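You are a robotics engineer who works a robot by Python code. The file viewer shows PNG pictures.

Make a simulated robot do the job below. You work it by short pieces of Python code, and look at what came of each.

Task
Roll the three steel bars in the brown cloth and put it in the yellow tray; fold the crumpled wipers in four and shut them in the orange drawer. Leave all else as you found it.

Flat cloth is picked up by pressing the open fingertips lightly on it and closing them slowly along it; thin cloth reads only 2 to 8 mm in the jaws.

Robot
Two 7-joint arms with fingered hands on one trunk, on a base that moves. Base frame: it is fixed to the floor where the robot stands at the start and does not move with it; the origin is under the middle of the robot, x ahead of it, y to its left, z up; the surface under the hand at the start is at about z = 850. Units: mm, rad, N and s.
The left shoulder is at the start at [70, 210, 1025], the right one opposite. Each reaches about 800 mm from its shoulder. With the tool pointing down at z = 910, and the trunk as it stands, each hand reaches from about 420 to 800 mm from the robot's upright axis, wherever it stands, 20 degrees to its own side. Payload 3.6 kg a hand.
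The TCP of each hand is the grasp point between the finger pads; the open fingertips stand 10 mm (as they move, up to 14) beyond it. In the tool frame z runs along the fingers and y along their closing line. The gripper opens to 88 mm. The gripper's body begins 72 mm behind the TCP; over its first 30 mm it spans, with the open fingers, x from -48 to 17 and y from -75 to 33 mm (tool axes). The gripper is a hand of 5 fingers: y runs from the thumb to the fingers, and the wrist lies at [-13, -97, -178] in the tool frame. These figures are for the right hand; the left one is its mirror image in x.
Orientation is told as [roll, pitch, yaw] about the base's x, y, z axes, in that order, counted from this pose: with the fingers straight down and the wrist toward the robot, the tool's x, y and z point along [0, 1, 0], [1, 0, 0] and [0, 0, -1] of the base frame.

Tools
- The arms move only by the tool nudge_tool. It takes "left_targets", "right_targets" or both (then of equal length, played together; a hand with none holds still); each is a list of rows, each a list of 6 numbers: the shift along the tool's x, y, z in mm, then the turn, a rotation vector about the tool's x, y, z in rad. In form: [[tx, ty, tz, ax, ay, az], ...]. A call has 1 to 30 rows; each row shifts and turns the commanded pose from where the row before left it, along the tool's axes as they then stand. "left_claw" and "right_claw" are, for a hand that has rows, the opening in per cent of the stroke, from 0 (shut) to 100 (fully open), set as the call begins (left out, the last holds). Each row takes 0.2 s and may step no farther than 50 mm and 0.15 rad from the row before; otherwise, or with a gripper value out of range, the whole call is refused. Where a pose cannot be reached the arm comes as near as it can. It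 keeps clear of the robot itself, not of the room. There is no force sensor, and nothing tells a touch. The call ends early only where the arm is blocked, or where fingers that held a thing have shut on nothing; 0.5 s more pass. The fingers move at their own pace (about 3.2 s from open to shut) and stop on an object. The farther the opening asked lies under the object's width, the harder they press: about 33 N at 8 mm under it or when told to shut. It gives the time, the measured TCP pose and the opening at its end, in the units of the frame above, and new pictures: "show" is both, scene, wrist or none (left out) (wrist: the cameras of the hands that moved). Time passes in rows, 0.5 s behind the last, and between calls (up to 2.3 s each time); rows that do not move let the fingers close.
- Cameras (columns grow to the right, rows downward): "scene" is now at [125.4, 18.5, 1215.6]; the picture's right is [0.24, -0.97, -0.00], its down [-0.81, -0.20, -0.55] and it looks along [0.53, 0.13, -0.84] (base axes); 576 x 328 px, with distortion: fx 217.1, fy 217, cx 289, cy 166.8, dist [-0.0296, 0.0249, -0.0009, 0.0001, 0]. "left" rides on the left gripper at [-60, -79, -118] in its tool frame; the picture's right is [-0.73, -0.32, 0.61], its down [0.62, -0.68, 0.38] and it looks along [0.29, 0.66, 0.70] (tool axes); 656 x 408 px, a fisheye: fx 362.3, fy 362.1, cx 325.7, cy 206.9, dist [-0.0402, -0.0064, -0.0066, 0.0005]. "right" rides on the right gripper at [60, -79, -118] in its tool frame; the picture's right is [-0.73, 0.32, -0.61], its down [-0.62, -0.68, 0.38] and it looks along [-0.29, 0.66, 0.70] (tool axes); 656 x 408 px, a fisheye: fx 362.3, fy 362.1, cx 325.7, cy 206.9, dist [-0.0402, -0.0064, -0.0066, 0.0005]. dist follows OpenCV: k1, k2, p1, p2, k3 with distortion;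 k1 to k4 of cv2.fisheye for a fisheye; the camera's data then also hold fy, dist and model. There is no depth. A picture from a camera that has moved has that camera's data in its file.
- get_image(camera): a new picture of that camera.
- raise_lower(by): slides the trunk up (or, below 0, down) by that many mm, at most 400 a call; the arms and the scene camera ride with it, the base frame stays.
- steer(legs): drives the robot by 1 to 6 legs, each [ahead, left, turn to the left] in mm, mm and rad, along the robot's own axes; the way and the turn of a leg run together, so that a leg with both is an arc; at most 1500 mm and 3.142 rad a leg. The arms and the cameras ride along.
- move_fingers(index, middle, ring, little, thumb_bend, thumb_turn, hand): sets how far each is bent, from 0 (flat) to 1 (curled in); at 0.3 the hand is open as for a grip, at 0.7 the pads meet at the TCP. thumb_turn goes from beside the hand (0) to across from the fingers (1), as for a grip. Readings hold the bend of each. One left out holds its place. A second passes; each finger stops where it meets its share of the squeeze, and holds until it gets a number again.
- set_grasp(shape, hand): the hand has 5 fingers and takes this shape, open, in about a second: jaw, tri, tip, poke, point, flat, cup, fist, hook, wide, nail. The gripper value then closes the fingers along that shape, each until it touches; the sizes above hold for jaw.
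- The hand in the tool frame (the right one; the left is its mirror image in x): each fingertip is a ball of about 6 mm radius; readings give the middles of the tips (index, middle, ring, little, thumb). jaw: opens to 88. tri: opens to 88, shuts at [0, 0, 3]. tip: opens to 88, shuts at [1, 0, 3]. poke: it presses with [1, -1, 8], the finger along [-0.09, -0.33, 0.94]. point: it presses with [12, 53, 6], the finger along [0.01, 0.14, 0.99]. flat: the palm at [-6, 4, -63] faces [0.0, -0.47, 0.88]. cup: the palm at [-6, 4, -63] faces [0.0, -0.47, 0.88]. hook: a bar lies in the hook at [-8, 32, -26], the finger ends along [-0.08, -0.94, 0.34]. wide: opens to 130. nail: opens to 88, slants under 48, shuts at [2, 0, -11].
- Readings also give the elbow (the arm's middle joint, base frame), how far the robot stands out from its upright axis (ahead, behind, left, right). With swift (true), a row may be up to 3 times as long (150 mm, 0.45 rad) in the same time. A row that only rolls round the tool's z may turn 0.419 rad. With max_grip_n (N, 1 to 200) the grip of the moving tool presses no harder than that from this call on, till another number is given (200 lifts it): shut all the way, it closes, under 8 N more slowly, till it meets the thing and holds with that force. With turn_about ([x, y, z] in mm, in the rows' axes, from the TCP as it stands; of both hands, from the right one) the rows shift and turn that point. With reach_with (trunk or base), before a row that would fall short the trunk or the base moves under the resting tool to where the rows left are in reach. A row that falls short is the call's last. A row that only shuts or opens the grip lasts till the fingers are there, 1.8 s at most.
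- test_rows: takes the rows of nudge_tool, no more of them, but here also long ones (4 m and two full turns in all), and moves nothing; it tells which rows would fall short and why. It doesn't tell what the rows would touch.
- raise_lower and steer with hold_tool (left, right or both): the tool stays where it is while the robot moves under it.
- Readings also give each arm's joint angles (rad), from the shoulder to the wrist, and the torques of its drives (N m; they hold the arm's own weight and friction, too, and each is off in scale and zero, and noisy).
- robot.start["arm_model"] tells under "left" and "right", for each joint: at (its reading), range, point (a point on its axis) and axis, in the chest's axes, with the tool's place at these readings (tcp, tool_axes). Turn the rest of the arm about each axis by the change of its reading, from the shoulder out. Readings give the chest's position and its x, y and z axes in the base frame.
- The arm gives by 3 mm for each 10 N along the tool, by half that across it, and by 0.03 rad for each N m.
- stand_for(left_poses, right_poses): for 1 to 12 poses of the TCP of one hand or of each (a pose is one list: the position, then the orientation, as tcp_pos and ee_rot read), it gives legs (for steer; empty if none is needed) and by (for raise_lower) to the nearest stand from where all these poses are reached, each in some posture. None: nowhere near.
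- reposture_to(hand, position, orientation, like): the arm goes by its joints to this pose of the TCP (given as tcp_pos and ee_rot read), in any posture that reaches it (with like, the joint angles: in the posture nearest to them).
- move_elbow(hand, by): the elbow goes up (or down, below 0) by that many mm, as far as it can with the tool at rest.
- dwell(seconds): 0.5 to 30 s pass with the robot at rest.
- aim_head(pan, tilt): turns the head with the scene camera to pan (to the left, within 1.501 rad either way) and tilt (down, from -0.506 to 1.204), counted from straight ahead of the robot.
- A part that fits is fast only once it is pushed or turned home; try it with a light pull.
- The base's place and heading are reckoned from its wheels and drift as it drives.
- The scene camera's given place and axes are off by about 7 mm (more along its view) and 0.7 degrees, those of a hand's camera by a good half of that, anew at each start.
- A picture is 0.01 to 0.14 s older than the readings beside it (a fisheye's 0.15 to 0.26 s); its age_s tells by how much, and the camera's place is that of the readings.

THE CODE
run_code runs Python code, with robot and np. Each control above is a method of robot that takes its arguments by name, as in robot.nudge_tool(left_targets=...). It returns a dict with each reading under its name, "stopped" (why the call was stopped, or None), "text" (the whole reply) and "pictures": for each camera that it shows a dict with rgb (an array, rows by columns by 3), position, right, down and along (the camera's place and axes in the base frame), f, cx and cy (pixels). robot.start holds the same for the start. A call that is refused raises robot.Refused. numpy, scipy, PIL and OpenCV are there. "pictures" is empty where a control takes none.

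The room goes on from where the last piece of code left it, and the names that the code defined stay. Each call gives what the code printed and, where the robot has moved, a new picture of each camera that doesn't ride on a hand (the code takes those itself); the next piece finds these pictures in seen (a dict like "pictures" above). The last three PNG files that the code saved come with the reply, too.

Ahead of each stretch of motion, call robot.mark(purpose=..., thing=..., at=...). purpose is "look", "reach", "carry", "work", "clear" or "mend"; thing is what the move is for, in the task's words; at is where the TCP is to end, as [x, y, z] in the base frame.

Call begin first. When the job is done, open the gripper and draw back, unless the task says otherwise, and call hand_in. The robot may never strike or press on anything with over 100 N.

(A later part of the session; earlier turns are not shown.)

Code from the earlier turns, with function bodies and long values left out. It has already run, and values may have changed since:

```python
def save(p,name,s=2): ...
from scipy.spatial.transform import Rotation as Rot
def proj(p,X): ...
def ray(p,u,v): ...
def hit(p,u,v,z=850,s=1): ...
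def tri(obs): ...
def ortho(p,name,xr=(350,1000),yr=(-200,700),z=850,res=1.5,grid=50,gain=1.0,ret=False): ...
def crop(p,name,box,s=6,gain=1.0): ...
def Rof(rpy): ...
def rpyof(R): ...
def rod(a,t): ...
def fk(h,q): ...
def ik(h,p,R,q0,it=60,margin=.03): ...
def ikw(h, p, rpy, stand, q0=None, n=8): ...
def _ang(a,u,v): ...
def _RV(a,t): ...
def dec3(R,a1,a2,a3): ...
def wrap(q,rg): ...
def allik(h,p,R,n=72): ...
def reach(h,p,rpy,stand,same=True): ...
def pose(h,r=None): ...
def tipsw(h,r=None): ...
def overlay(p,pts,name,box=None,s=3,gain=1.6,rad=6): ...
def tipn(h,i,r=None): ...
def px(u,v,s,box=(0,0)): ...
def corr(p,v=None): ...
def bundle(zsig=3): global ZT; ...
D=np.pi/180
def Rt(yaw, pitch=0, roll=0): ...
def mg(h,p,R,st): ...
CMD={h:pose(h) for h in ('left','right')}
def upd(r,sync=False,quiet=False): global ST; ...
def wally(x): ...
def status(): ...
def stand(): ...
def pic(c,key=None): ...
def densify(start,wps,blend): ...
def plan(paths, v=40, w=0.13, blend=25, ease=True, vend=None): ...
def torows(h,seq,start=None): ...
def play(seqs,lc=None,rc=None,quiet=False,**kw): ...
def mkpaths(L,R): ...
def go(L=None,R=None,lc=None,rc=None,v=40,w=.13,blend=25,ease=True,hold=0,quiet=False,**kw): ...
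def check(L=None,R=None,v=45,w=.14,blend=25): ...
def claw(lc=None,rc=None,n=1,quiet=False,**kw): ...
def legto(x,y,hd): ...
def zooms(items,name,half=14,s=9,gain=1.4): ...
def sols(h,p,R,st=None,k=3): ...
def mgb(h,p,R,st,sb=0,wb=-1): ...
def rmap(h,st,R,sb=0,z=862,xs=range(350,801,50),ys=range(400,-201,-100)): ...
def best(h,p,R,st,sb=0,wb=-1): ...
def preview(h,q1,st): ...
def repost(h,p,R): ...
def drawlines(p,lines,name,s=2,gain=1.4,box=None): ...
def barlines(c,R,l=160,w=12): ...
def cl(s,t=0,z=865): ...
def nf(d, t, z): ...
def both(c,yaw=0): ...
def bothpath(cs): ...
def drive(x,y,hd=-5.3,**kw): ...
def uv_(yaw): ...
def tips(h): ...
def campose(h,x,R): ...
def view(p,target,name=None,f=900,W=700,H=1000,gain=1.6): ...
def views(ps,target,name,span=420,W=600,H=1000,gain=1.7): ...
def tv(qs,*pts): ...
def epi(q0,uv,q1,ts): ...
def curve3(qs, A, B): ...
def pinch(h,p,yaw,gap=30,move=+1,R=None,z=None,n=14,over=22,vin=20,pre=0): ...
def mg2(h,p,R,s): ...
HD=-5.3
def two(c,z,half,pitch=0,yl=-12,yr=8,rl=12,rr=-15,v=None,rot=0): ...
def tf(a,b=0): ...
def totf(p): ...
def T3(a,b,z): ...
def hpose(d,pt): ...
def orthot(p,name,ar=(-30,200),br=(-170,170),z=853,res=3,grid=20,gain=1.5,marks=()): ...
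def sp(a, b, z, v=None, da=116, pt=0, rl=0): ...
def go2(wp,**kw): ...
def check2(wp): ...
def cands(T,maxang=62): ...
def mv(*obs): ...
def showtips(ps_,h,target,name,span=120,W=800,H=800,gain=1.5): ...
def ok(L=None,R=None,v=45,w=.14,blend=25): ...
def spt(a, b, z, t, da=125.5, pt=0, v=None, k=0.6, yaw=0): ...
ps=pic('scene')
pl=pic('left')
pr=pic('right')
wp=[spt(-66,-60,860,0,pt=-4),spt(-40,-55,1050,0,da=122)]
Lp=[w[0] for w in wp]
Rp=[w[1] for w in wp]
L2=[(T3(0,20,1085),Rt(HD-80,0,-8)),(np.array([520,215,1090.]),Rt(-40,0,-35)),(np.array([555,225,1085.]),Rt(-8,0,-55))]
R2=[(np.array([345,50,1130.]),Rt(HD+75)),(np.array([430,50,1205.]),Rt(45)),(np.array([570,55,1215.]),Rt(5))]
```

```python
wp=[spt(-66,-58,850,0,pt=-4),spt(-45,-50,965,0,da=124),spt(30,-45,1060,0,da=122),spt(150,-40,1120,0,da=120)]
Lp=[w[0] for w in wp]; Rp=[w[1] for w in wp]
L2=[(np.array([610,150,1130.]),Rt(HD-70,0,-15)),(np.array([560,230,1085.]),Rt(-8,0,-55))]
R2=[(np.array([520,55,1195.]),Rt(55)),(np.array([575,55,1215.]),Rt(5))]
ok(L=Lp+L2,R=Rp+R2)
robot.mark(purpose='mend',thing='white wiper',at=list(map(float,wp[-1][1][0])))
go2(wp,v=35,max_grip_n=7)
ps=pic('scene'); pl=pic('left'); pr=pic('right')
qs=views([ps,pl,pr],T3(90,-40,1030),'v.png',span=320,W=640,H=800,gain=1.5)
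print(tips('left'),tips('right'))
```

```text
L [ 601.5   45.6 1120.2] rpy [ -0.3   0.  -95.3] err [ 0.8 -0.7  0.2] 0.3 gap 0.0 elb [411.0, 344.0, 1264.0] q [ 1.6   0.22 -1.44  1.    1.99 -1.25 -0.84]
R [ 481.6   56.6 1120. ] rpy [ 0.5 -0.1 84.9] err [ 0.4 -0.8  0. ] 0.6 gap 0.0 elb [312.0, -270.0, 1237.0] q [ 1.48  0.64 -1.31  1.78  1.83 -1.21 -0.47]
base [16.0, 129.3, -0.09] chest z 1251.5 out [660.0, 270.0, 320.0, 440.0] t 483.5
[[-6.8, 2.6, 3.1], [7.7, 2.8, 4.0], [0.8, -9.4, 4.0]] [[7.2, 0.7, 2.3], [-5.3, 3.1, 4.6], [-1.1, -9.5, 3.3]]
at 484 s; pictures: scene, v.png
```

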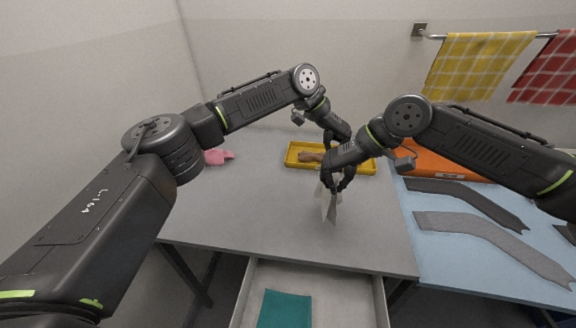

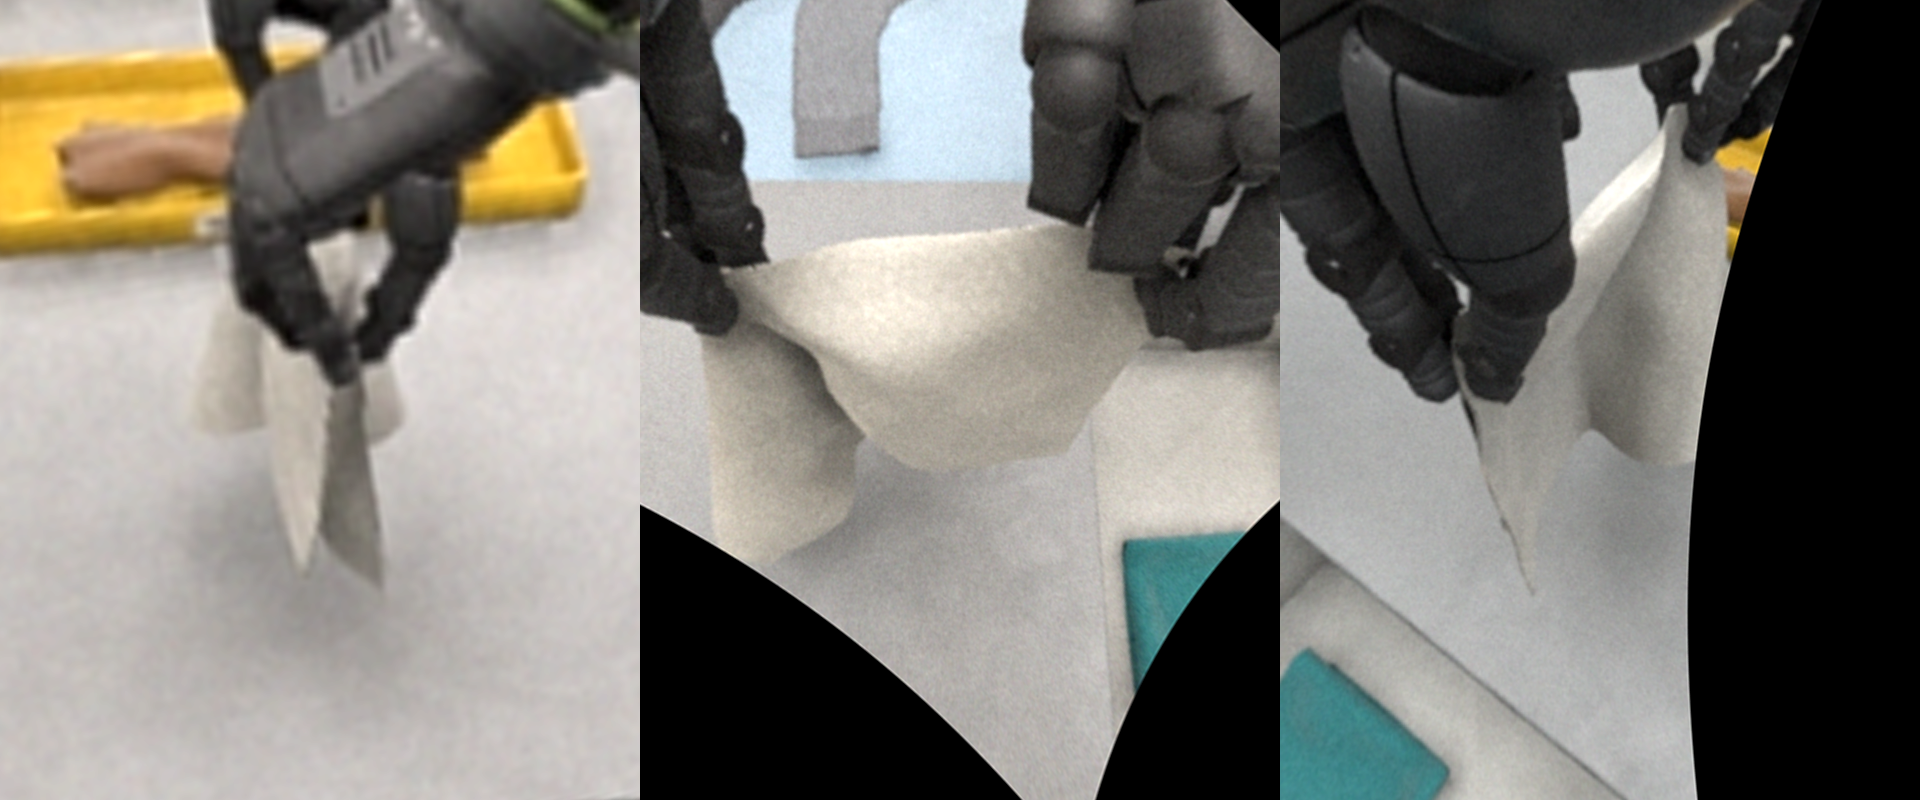

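```python
robot.mark(purpose='mend',thing='white wiper',at=[560,230,1085])
claw(lc=28,n=1,quiet=True,max_grip_n=7)
go(L=L2,R=R2,v=35,max_grip_n=7)
r=robot.dwell(seconds=1.0); upd(r,quiet=True)
ps=pic('scene'); pl=pic('left'); pr=pic('right')
qs=views([ps,pl,pr],np.array([575,60,1080.]),'v.png',span=420,W=640,H=1000,gain=1.4)
print(tips('left'),tips('right'))
```

```text
L [ 560.1  229.3 1084.9] rpy [-55.2   0.3  -8. ] err [ 0.1 -0.7 -0.1] 0.3 gap 28.1 elb [272.0, 589.0, 1234.0] q [ 1.47  1.17 -1.69  1.92  1.81 -0.31  0.78]
R [ 575.6   54.9 1214.8] rpy [ 0.2 -0.1  5.3] err [ 0.6 -0.1 -0.2] 0.4 gap 0.0 elb [313.0, -211.0, 1386.0] q [ 2.07  0.43 -1.78  1.64  1.45 -1.21  1.09]
base [16.0, 129.3, -0.09] chest z 1252.5 out [600.0, 270.0, 550.0, 380.0] t 491.0
[[-8.4, 20.2, 3.5], [7.5, 19.6, 2.5], [-0.1, -20.6, 2.3]] [[7.2, 0.7, 2.3], [-5.3, 3.1, 4.6], [-1.7, -8.3, 2.5]]
at 493 s; pictures: scene, v.png
```

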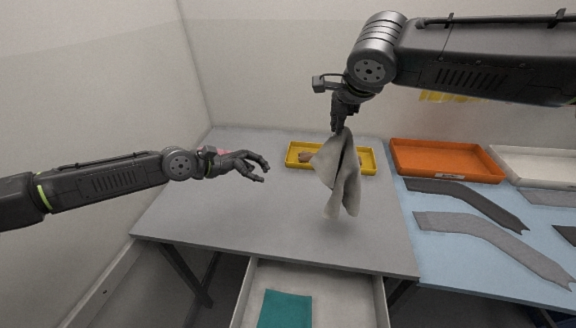

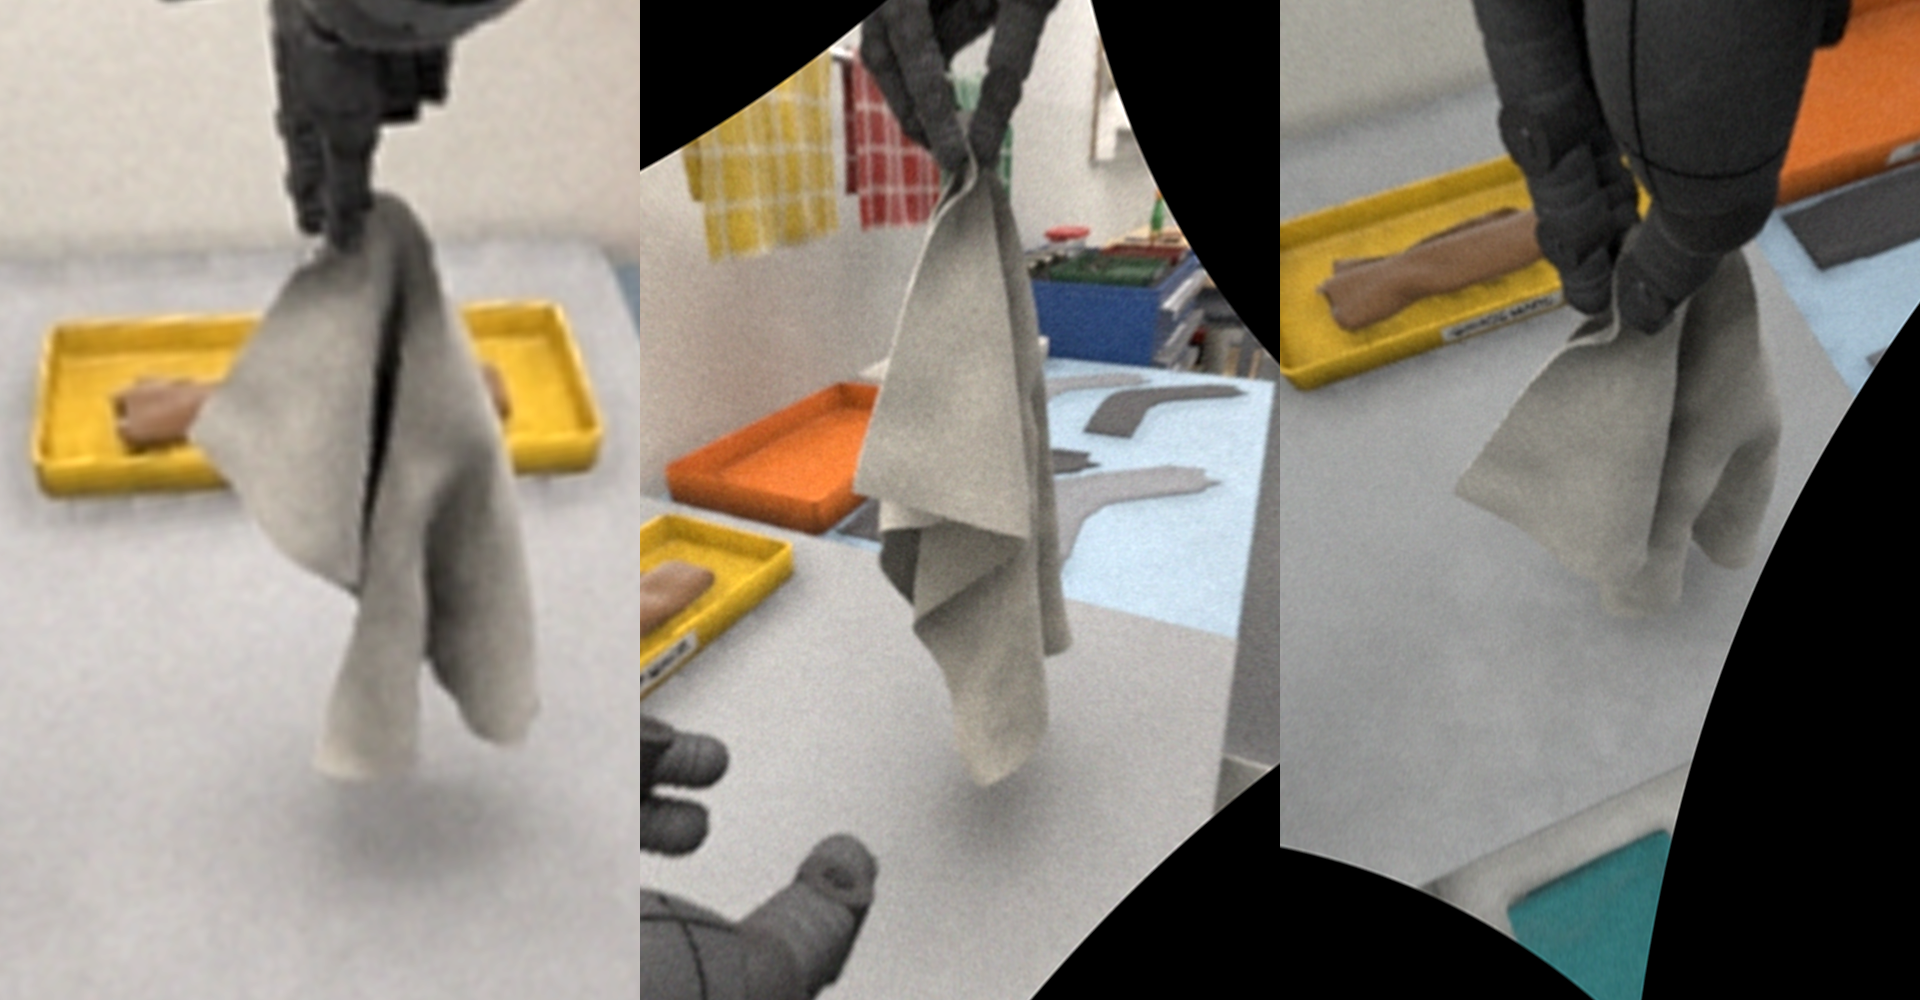

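```python
r=tv(qs,(190,427),(855,490),(1455,492)); print('corner',r); C=r[0]
print('lobe',tv(qs,(358,598),(1027,537)))
Vv=views([ps,pl,pr],C+np.array([0,-20,-5]),'v.png',span=170,W=640,H=800,gain=1.4)
```

```text
corner (array([ 596. ,  111.4, 1106.2]), [2.6, 1.5, 1.3])
lobe (array([ 545. ,   48.4, 1056.8]), [5.1, 5.1])
at 493 s; pictures: v.png
```

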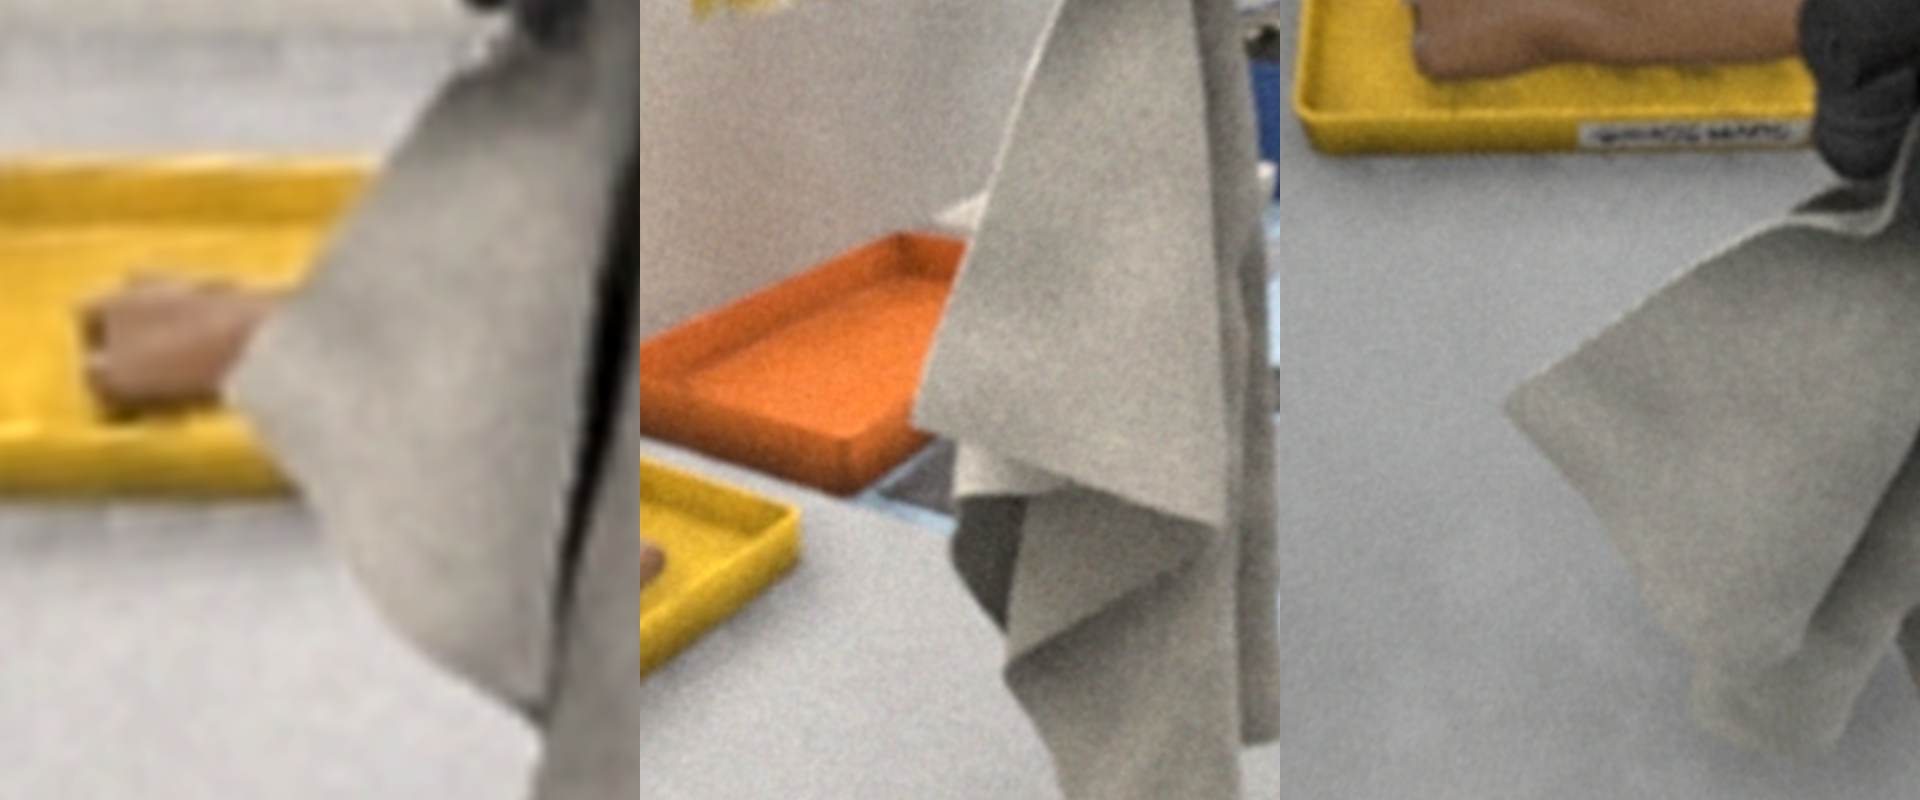

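```python
C=tv(Vv,(222,388),(912,421),(1503,407)); print(C); C=C[0]
C_lr=tv(Vv,(912,421),(1503,407)); print(C_lr)
pp=pose('right')[0]
d=ray(Vv[1],955-640,497); o=Vv[1]['position']
for t in range(260,400,10):
    X=o+t*d; print(t,X.round(0),round(np.linalg.norm(X-pp)), proj(Vv[0],X[None])[0].round(0), proj(Vv[2],X[None])[0].round(0)+[1280,0])
```

```text
(array([ 595.8,  112.1, 1105.2]), [0.7, 0.4, 0.9])
(array([ 595.8,  112. , 1104.7]), [0.6, 0.6])
260 [ 592.  101. 1083.] 140 [278. 477.] [1560.  452.]
270 [ 596.   93. 1078.] 143 [312. 480.] [1593.  441.]
280 [ 600.   85. 1074.] 147 [346. 483.] [1624.  430.]
290 [ 604.   77. 1069.] 150 [380. 485.] [1654.  419.]
300 [ 608.   69. 1064.] 155 [412. 488.] [1682.  409.]
310 [ 612.   62. 1059.] 160 [444. 490.] [1710.  400.]
320 [ 616.   54. 1054.] 165 [475. 493.] [1736.  390.]
330 [ 620.   46. 1050.] 171 [505. 495.] [1761.  382.]
340 [ 624.   38. 1045.] 178 [535. 498.] [1785.  373.]
350 [ 628.   30. 1040.] 184 [564. 500.] [1808.  365.]
360 [ 632.   22. 1035.] 191 [593. 502.] [1830.  357.]
370 [ 636.   15. 1031.] 198 [621. 505.] [1851.  350.]
380 [ 640.    7. 1026.] 205 [648. 507.] [1872.  343.]
390 [ 6.440e+02 -1.000e+00  1.021e+03] 213 [675. 509.] [1891.  336.]
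at 493 s; pictures: none, as the robot has not moved
```

```python
S=curve3(Vv,[(935,430),(960,439),(1020,463),(1080,487),(1150,508)],[(1503,407),(1545,470),(1590,535),(1640,615),(1690,675),(1740,690)]); print(S)
S2=curve3(Vv,[(935,430),(960,439),(1020,463),(1080,487),(1150,508)],[(222,388),(260,450),(305,510),(350,575),(400,635),(470,680),(540,722)]); print(S2)
H=curve3(Vv,[(922,375),(935,335),(965,255),(1000,160)],[(1503,407),(1560,366),(1620,320),(1700,262),(1780,220)]); print(H)
crop(pl,'c.png',(330,40,480,200),s=7,gain=1.4); print(proj(pl,C[None]))
Vz=views([pl,pr],C+np.array([0,-15,-12]),'v.png',span=80,W=900,H=900,gain=1.4)
```

```text
[[5.9220e+02 1.1010e+02 1.1030e+03 0.0000e+00]
 [5.8790e+02 1.0760e+02 1.1008e+03 0.0000e+00]
 [5.7750e+02 1.0130e+02 1.0949e+03 0.0000e+00]
 [5.6670e+02 9.4800e+01 1.0889e+03 1.0000e-01]
 [5.5390e+02 8.8200e+01 1.0839e+03 1.0000e-01]]
[[5.9250e+02 1.0970e+02 1.1028e+03 1.0000e-01]
 [5.8810e+02 1.0750e+02 1.1009e+03 1.0000e-01]
 [5.7790e+02 1.0070e+02 1.0947e+03 1.0000e-01]
 [5.6740e+02 9.3200e+01 1.0879e+03 0.0000e+00]
 [5.5470e+02 8.5400e+01 1.0824e+03 1.0000e-01]]
[[ 600.4  100.1 1109.4    0. ]
 [ 599.6   95.7 1116.9    0. ]
 [ 595.3   90.4 1133.1    0. ]
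 [ 591.1   83.3 1151.4    0. ]]
[[465.80846737 173.67681021]]
at 493 s; pictures: c.png, v.png
```

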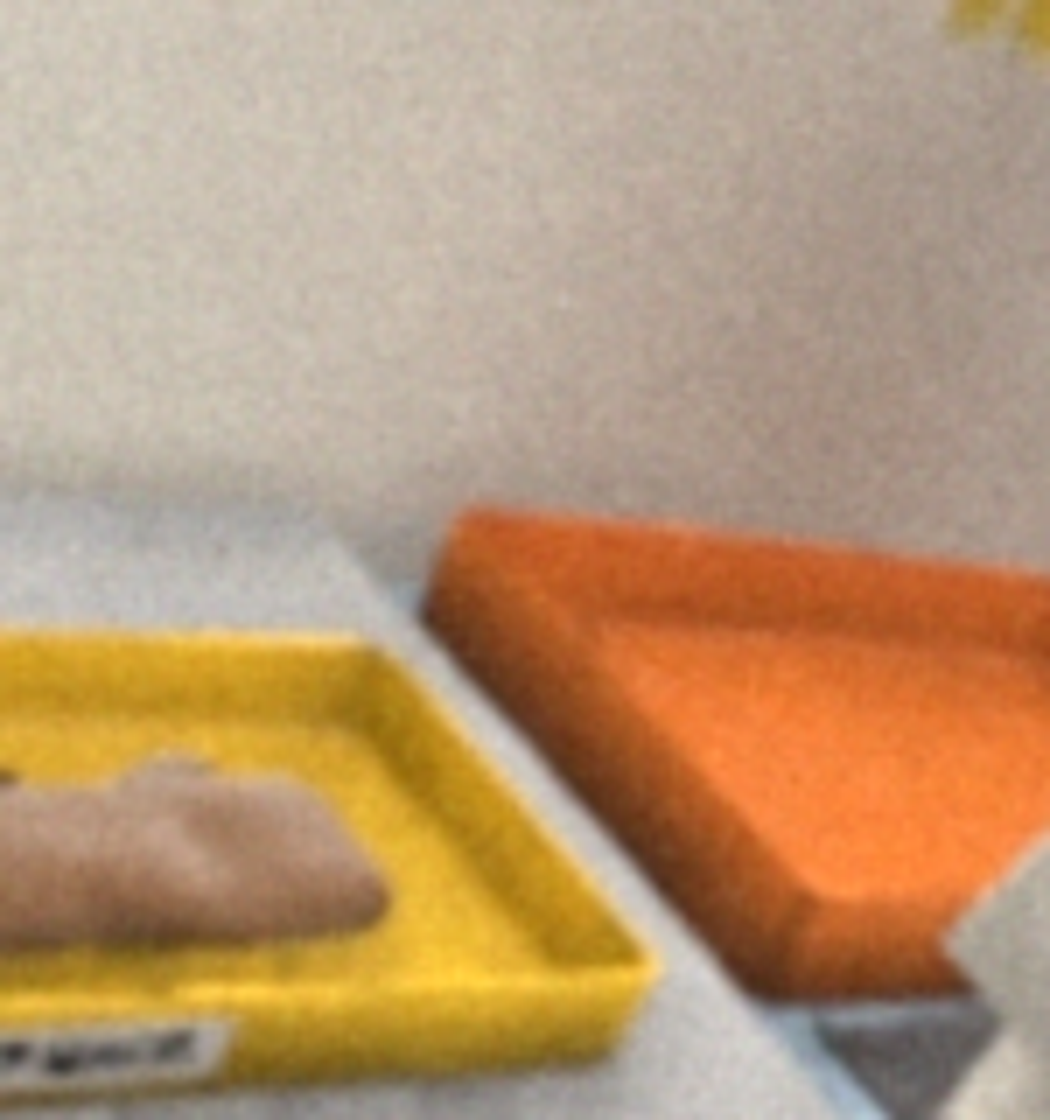

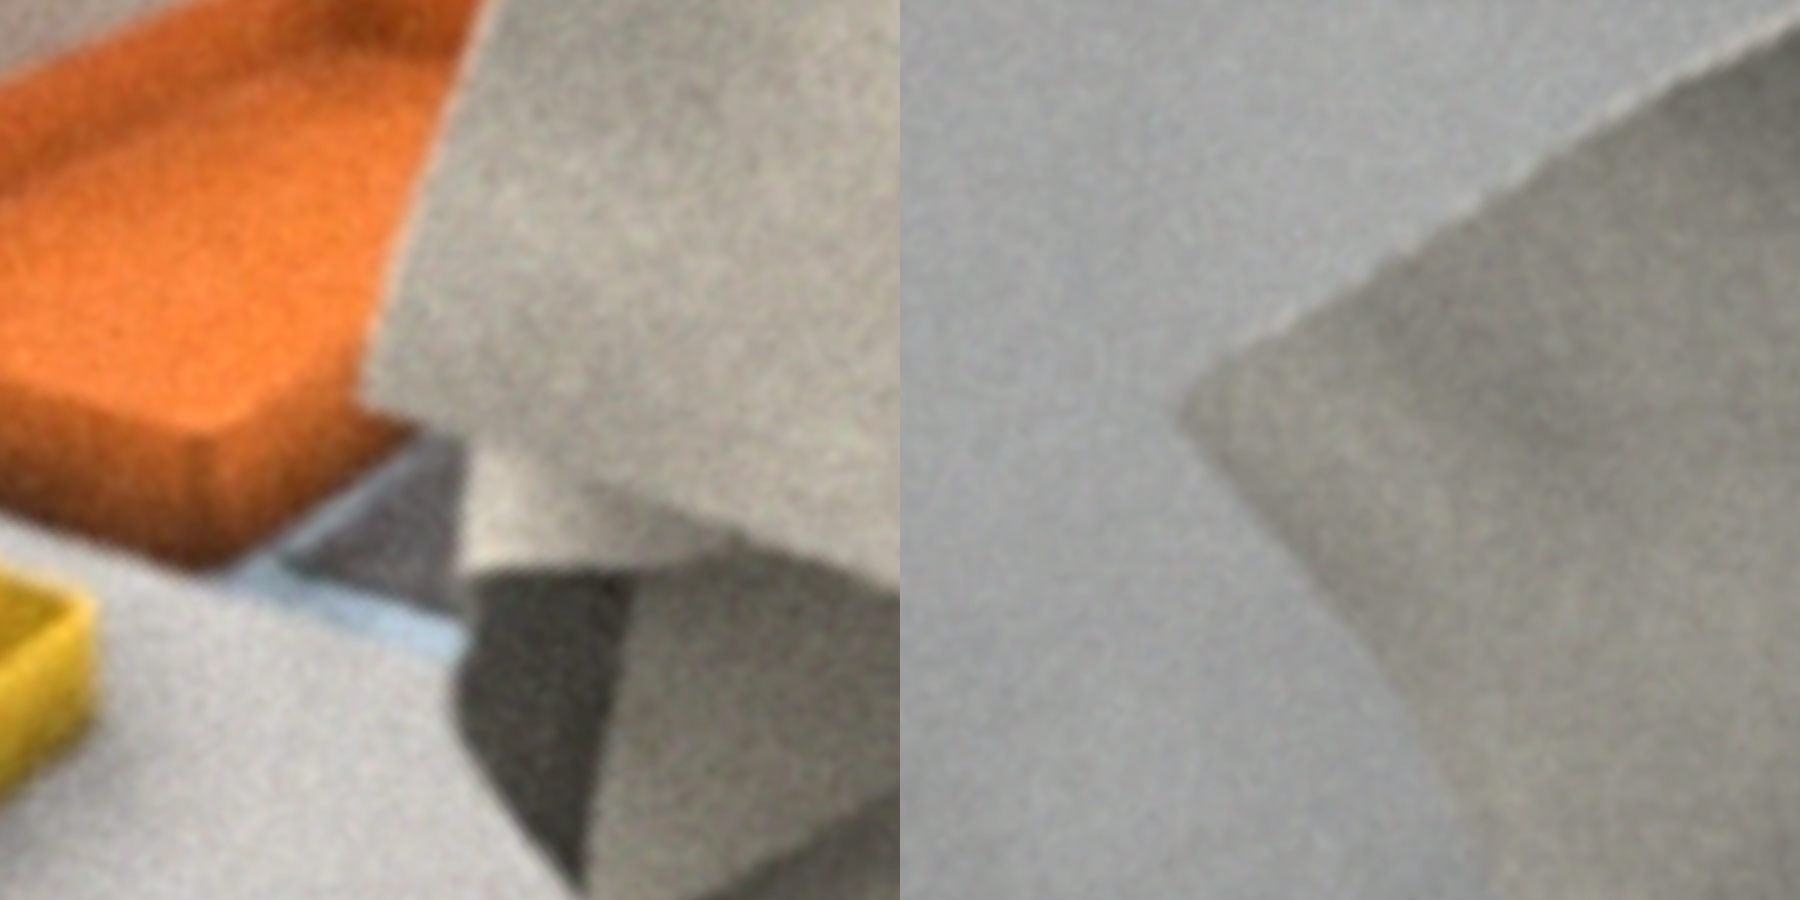

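```python
def Ryz(y,z):
    z=np.array(z,float); z/=np.linalg.norm(z); y=np.array(y,float); y-=z*(y@z); y/=np.linalg.norm(y); return np.c_[np.cross(y,z),y,z]
Yw=Rot.from_euler('z',50*D).as_matrix(); pp=CMD['right'][0]
C2=pp+Yw@(C-pp); sd=Yw@np.array([-.78,-.47,-.42]); hm=Yw@np.array([-.09,-.53,.85]); nn=np.cross(sd,hm)
RL=Ryz(-nn,sd+.15*hm); print(C2,RL.round(2))
Lw=[(C2-55*RL[:,2]+10*hm,RL)]; Rw=[(pp,Rt(55))]
ok(L=Lw+[(C2+14*RL[:,2]+13*hm,RL)],R=Rw)
robot.mark(purpose='reach',thing='white wiper',at=list(map(float,Lw[0][0])))
go(L=Lw,R=Rw,v=30,w=.1,max_grip_n=7)
r=robot.dwell(seconds=1.0); upd(r,quiet=True)
ps=pic('scene'); pl=pic('left'); pr=pic('right')
Vv=views([ps,pl,pr],C2+np.array([0,-10,-5]),'v.png',span=170,W=640,H=800,gain=1.4)
```

```text
[ 544.62884458  107.63689693 1105.2       ] [[-0.36  0.93 -0.09]
 [ 0.3   0.03 -0.95]
 [-0.88 -0.37 -0.29]]
Traceback (most recent call last):
  File "code196", line 7, in <module>
    ok(L=Lw+[(C2+14*RL[:,2]+13*hm,RL)],R=Rw)
    ~~^^^^^^^^^^^^^^^^^^^^^^^^^^^^^^^^^^^^^^
  File "code164", line 4, in ok
    s=plan(mkpaths(L,R),v,w,blend,False); a={}
  File "code10", line 37, in plan
    pts,Rs=dat[h]; vv=paths[h][i][2] if len(paths[h][i])>2 else v
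                                            ~~~~~~~~^^^
IndexError: list index out of range
at 493 s; pictures: none, as the robot has not moved
```

```python
ok(L=Lw+[(C2+14*RL[:,2]+13*hm,RL)],R=Rw*2)
robot.mark(purpose='reach',thing='white wiper',at=list(map(float,Lw[0][0])))
go(L=Lw,R=Rw,v=30,w=.1,max_grip_n=7)
r=robot.dwell(seconds=1.0); upd(r,quiet=True)
ps=pic('scene'); pl=pic('left'); pr=pic('right')
Vv=views([ps,pl,pr],C2+np.array([0,-10,-5]),'v.png',span=170,W=640,H=800,gain=1.4)
```

```text
L [ 553.5  155.2 1129.8] rpy [-71.7  21.8   1.4] err [ 0.5 -0.8  0.1] 0.4 gap 28.1 elb [306.0, 564.0, 1248.0] q [ 1.56  1.03 -1.71  2.    1.32 -0.35  1.91]
R [ 575.5   54.6 1214.9] rpy [ 0.4  0.1 55.1] err [ 0.5 -0.4 -0.1] 0.4 gap 0.0 elb [324.0, -234.0, 1331.0] q [ 1.84  0.51 -1.53  1.45  1.85 -1.13 -0.09]
base [16.0, 129.3, -0.09] chest z 1253.8 out [620.0, 270.0, 530.0, 400.0] t 495.7
at 497 s; pictures: scene, v.png
```

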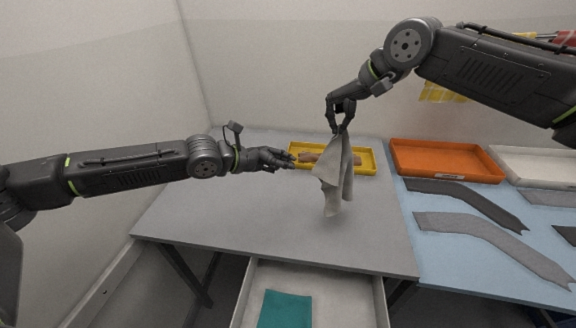

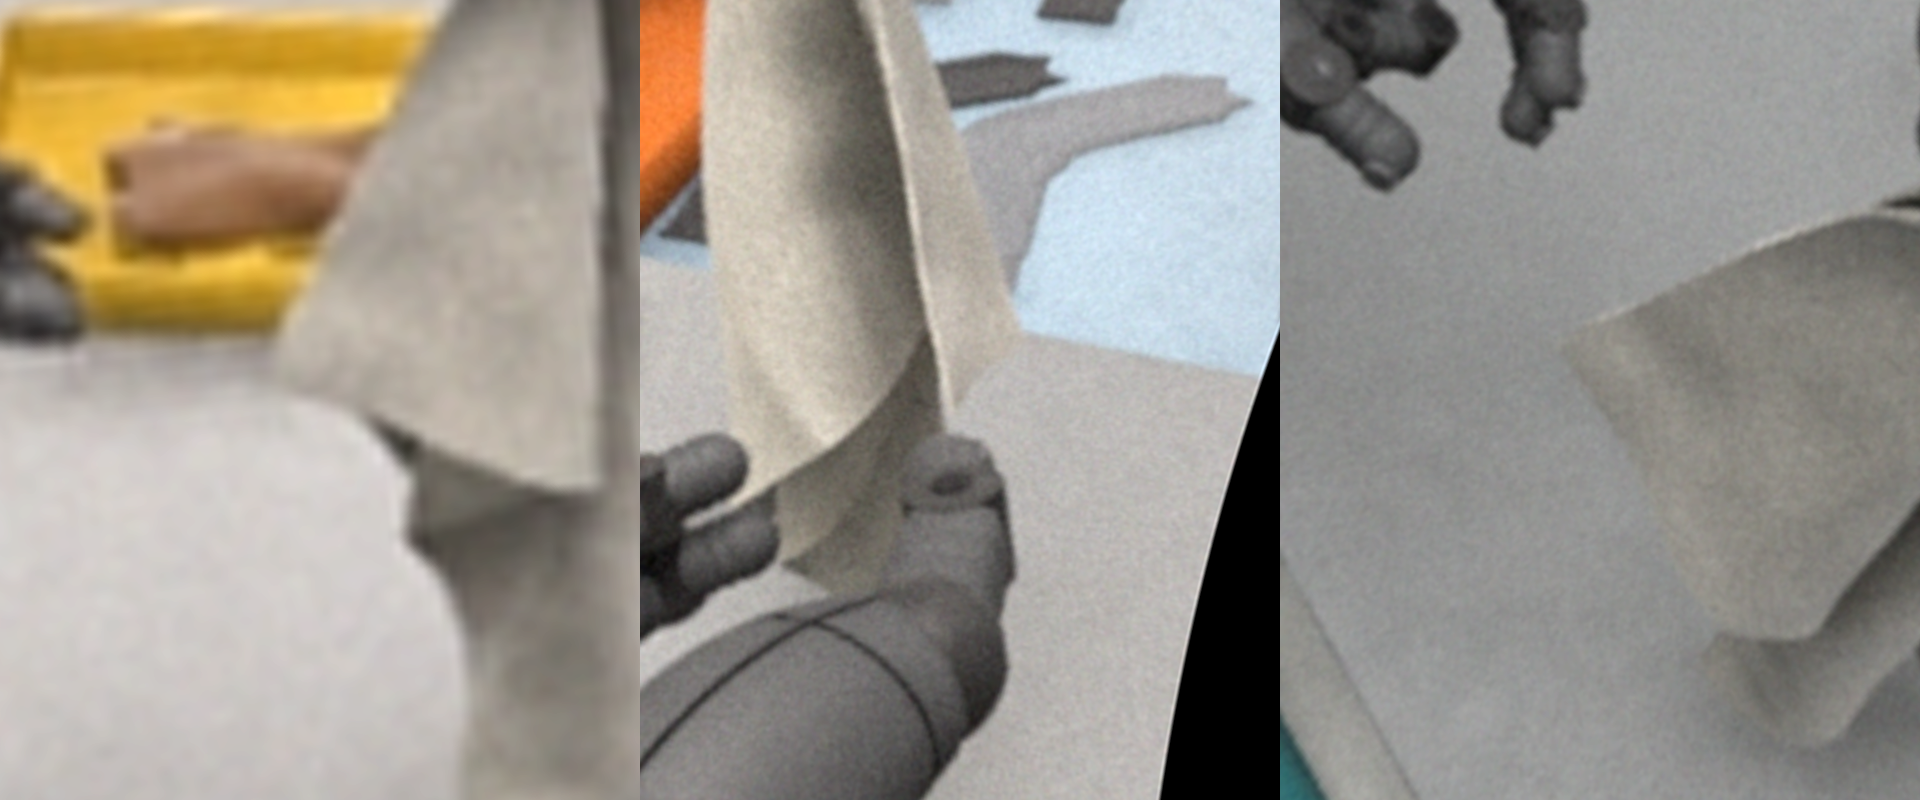

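```python
r=tv(Vv,(268,372),(948,428),(1557,345)); print(r); C3=r[0]
print(tv(Vv,(268,372),(1557,345)),tv(Vv,(948,428),(1557,345)))
H=curve3(Vv,[(942,390),(930,330),(915,240),(897,130)],[(1557,345),(1600,320),(1700,272),(1800,228),(1860,210)]); print(H)
S=curve3(Vv,[(1580,380),(1610,430),(1650,505),(1690,580)],[(268,372),(330,400),(400,432),(480,468),(590,487)]); print(S)
```

```text
(array([ 544.4,  110.3, 1107.1]), [2.4, 1.8, 1.0])
(array([ 542.3,  108.9, 1111.4]), [0.2, 0.2]) (array([ 544.1,  111.4, 1105.6]), [0.1, 0.1])
[[5.4600e+02 1.0820e+02 1.1127e+03 0.0000e+00]
 [5.4920e+02 1.0330e+02 1.1235e+03 1.0000e-01]
 [5.5360e+02 9.5600e+01 1.1386e+03 1.0000e-01]
 [5.5880e+02 8.6600e+01 1.1562e+03 0.0000e+00]]
[[5.4270e+02 1.0190e+02 1.1061e+03 1.0000e-01]
 [5.4220e+02 9.1200e+01 1.0991e+03 1.0000e-01]
 [5.4070e+02 7.5400e+01 1.0895e+03 0.0000e+00]
 [5.3850e+02 5.8600e+01 1.0817e+03 1.0000e-01]]
at 497 s; pictures: none, as the robot has not moved
```

```python
C3=np.array([544.1,111.3,1105.8]); sd=np.array([-.1,-.9,-.41]); hm=np.array([.25,-.43,.87])
PP=C3+14*sd+14*hm; RL=Ryz(-np.cross(sd,hm),RL[:,2]); tg=PP-3*RL[:,2]
robot.mark(purpose='reach',thing='white wiper',at=list(map(float,tg)))
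go(L=[(tg-30*RL[:,2],RL),(tg,RL)],v=22,blend=8,lc=22,max_grip_n=6)
ps=pic('scene'); pl=pic('left'); pr=pic('right')
Vz=showtips([ps,pl,pr],'left',PP,'v.png',span=110,W=640,H=700,gain=1.4)
```

```text
L [ 546.8   94.3 1113.3] rpy [-72.5  16.1  -0.2] err [ 0.3 -1.2  0.2] 0.2 gap 21.4 elb [335.0, 530.0, 1207.0] q [ 1.35  0.88 -1.54  2.    0.82 -0.41  2.24]
R [ 575.5   54.7 1215.1] rpy [ 0.4  0.1 55. ] err [ 0.5 -0.3  0.1] 0.4 gap 0.0 elb [324.0, -234.0, 1331.0] q [ 1.84  0.5  -1.53  1.45  1.85 -1.13 -0.09]
base [16.0, 129.3, -0.09] chest z 1253.1 out [620.0, 270.0, 490.0, 400.0] t 498.5
at 498 s; pictures: scene, v.png
```

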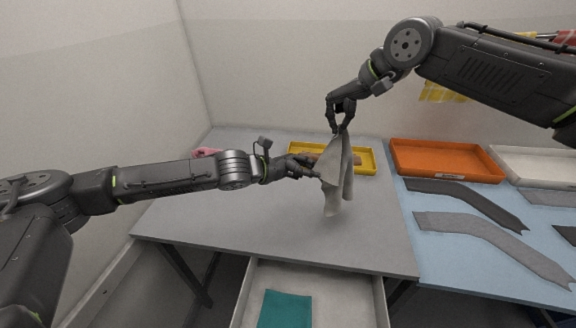

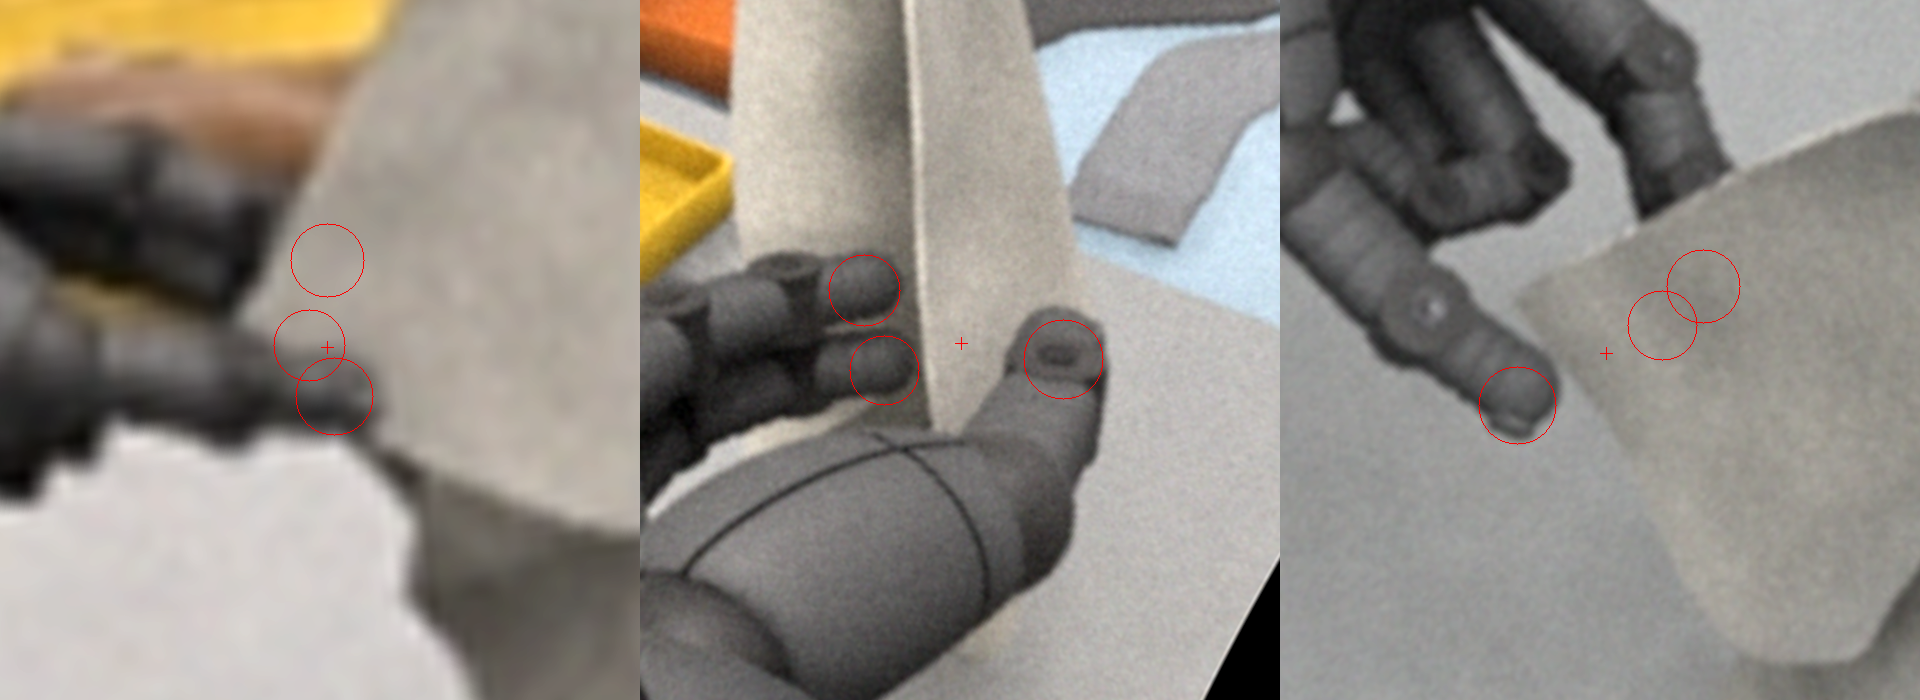

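```python
robot.mark(purpose='work',thing='white wiper',at=list(map(float,tg)))
claw(lc=0,n=3,max_grip_n=6)
print(tips('left'),tips('right'))
ps=pic('scene'); pl=pic('left'); pr=pic('right')
Vz=showtips([ps,pl,pr],'left',PP,'v.png',span=110,W=640,H=700,gain=1.4)
```

```text
L [ 546.8   95.1 1112.7] rpy [-72.5  16.1  -0.2] err [ 0.3 -0.4 -0.4] 0.2 gap 0.0 elb [334.0, 531.0, 1206.1] q [ 1.35  0.88 -1.54  2.    0.82 -0.41  2.24]
R [ 575.6   54.7 1214.7] rpy [ 0.4  0.1 55. ] err [ 0.6 -0.3 -0.3] 0.4 gap 0.0 elb [324.0, -234.0, 1331.0] q [ 1.84  0.5  -1.53  1.45  1.85 -1.13 -0.09]
base [16.0, 129.3, -0.09] chest z 1253.1 out [620.0, 270.0, 490.0, 400.0] t 501.3
[[-8.6, 3.2, 4.6], [7.7, 3.7, 5.8], [-0.2, -5.8, 4.2]] [[7.2, 0.7, 2.3], [-5.3, 3.1, 4.6], [-1.2, -8.4, 3.3]]
at 501 s; pictures: scene, v.png
```

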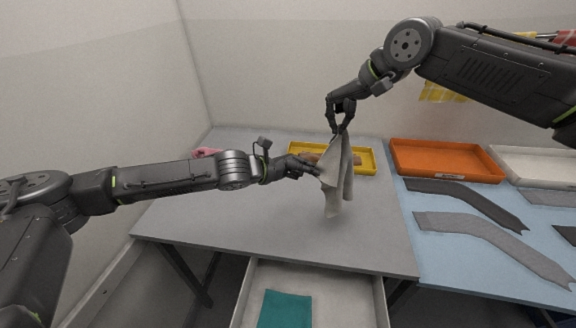

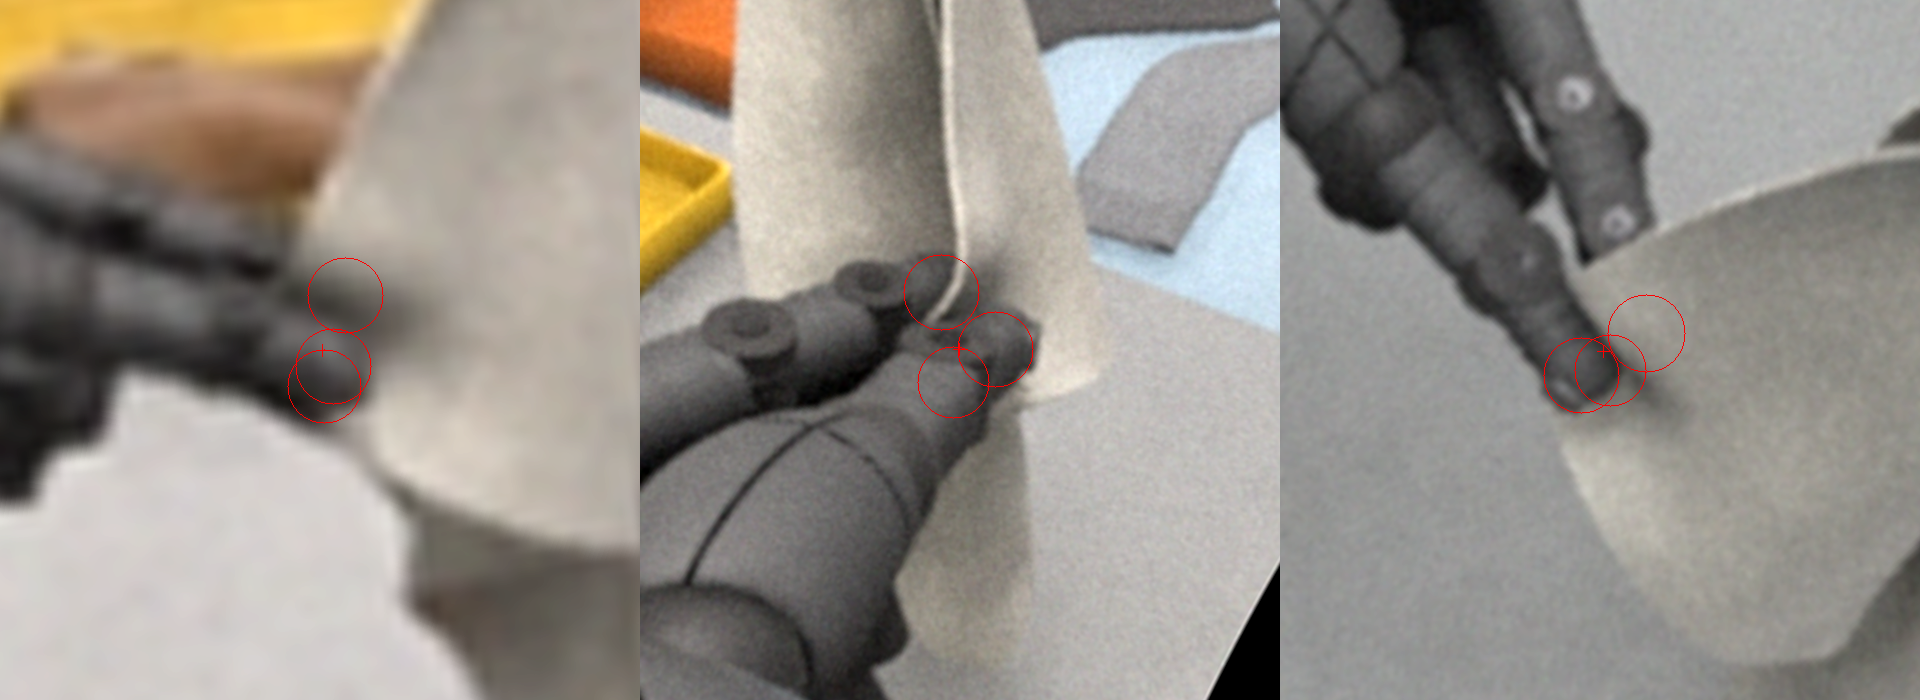

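```python
L1=[(np.array([565,135,1165.]),Rt(-3,8,-45)),(np.array([600,150,1250.]),Rt(-5,0,-5))]
R1=[(np.array([580,50,1213.]),Rt(42)),(np.array([592,50,1222.]),Rt(25))]
R2=[(np.array([592,10,1240.]),Rt(20,0,10)),(np.array([590,-50,1150.]),Rt(12,0,35)),(np.array([590,-30,1020.]),Rt(8,0,58))]
ok(L=L1+[L1[-1]]*3,R=R1+R2)
robot.mark(purpose='mend',thing='white wiper',at=[600,150,1250])
go(L=L1,R=R1,v=30,max_grip_n=6,quiet=True)
claw(rc=28,n=1,quiet=True,max_grip_n=6)
go(R=R2,v=40,max_grip_n=6)
r=robot.dwell(seconds=1.0); upd(r,quiet=True)
ps=pic('scene'); pl=pic('left'); pr=pic('right')
qs=views([ps,pr,pl],np.array([600,150,1050.]),'v.png',span=480,W=600,H=1000,gain=1.4)
print(tips('left'))
```

```text
L [ 600.7  148.6 1249.4] rpy [-4.9  0.2 -5.1] err [ 0.7 -1.4 -0.6] 0.2 gap 0.0 elb [352.0, 435.0, 1402.0] q [ 2.16  0.51 -1.83  1.59  1.54 -1.23  1.14]
R [ 590.4  -30.2 1018.8] rpy [58.   0.2  8.1] err [ 0.4 -0.2 -1.2] 0.2 gap 28.1 elb [251.1, -315.0, 1161.0] q [ 1.13  0.84 -1.37  1.46  2.27 -0.52  0.1 ]
base [16.0, 129.3, -0.09] chest z 1252.4 out [640.0, 270.0, 410.0, 490.0] t 509.5
[[-9.1, 1.9, 3.9], [8.0, 1.9, 4.9], [-0.2, -5.8, 4.2]]
at 511 s; pictures: scene, v.png
```

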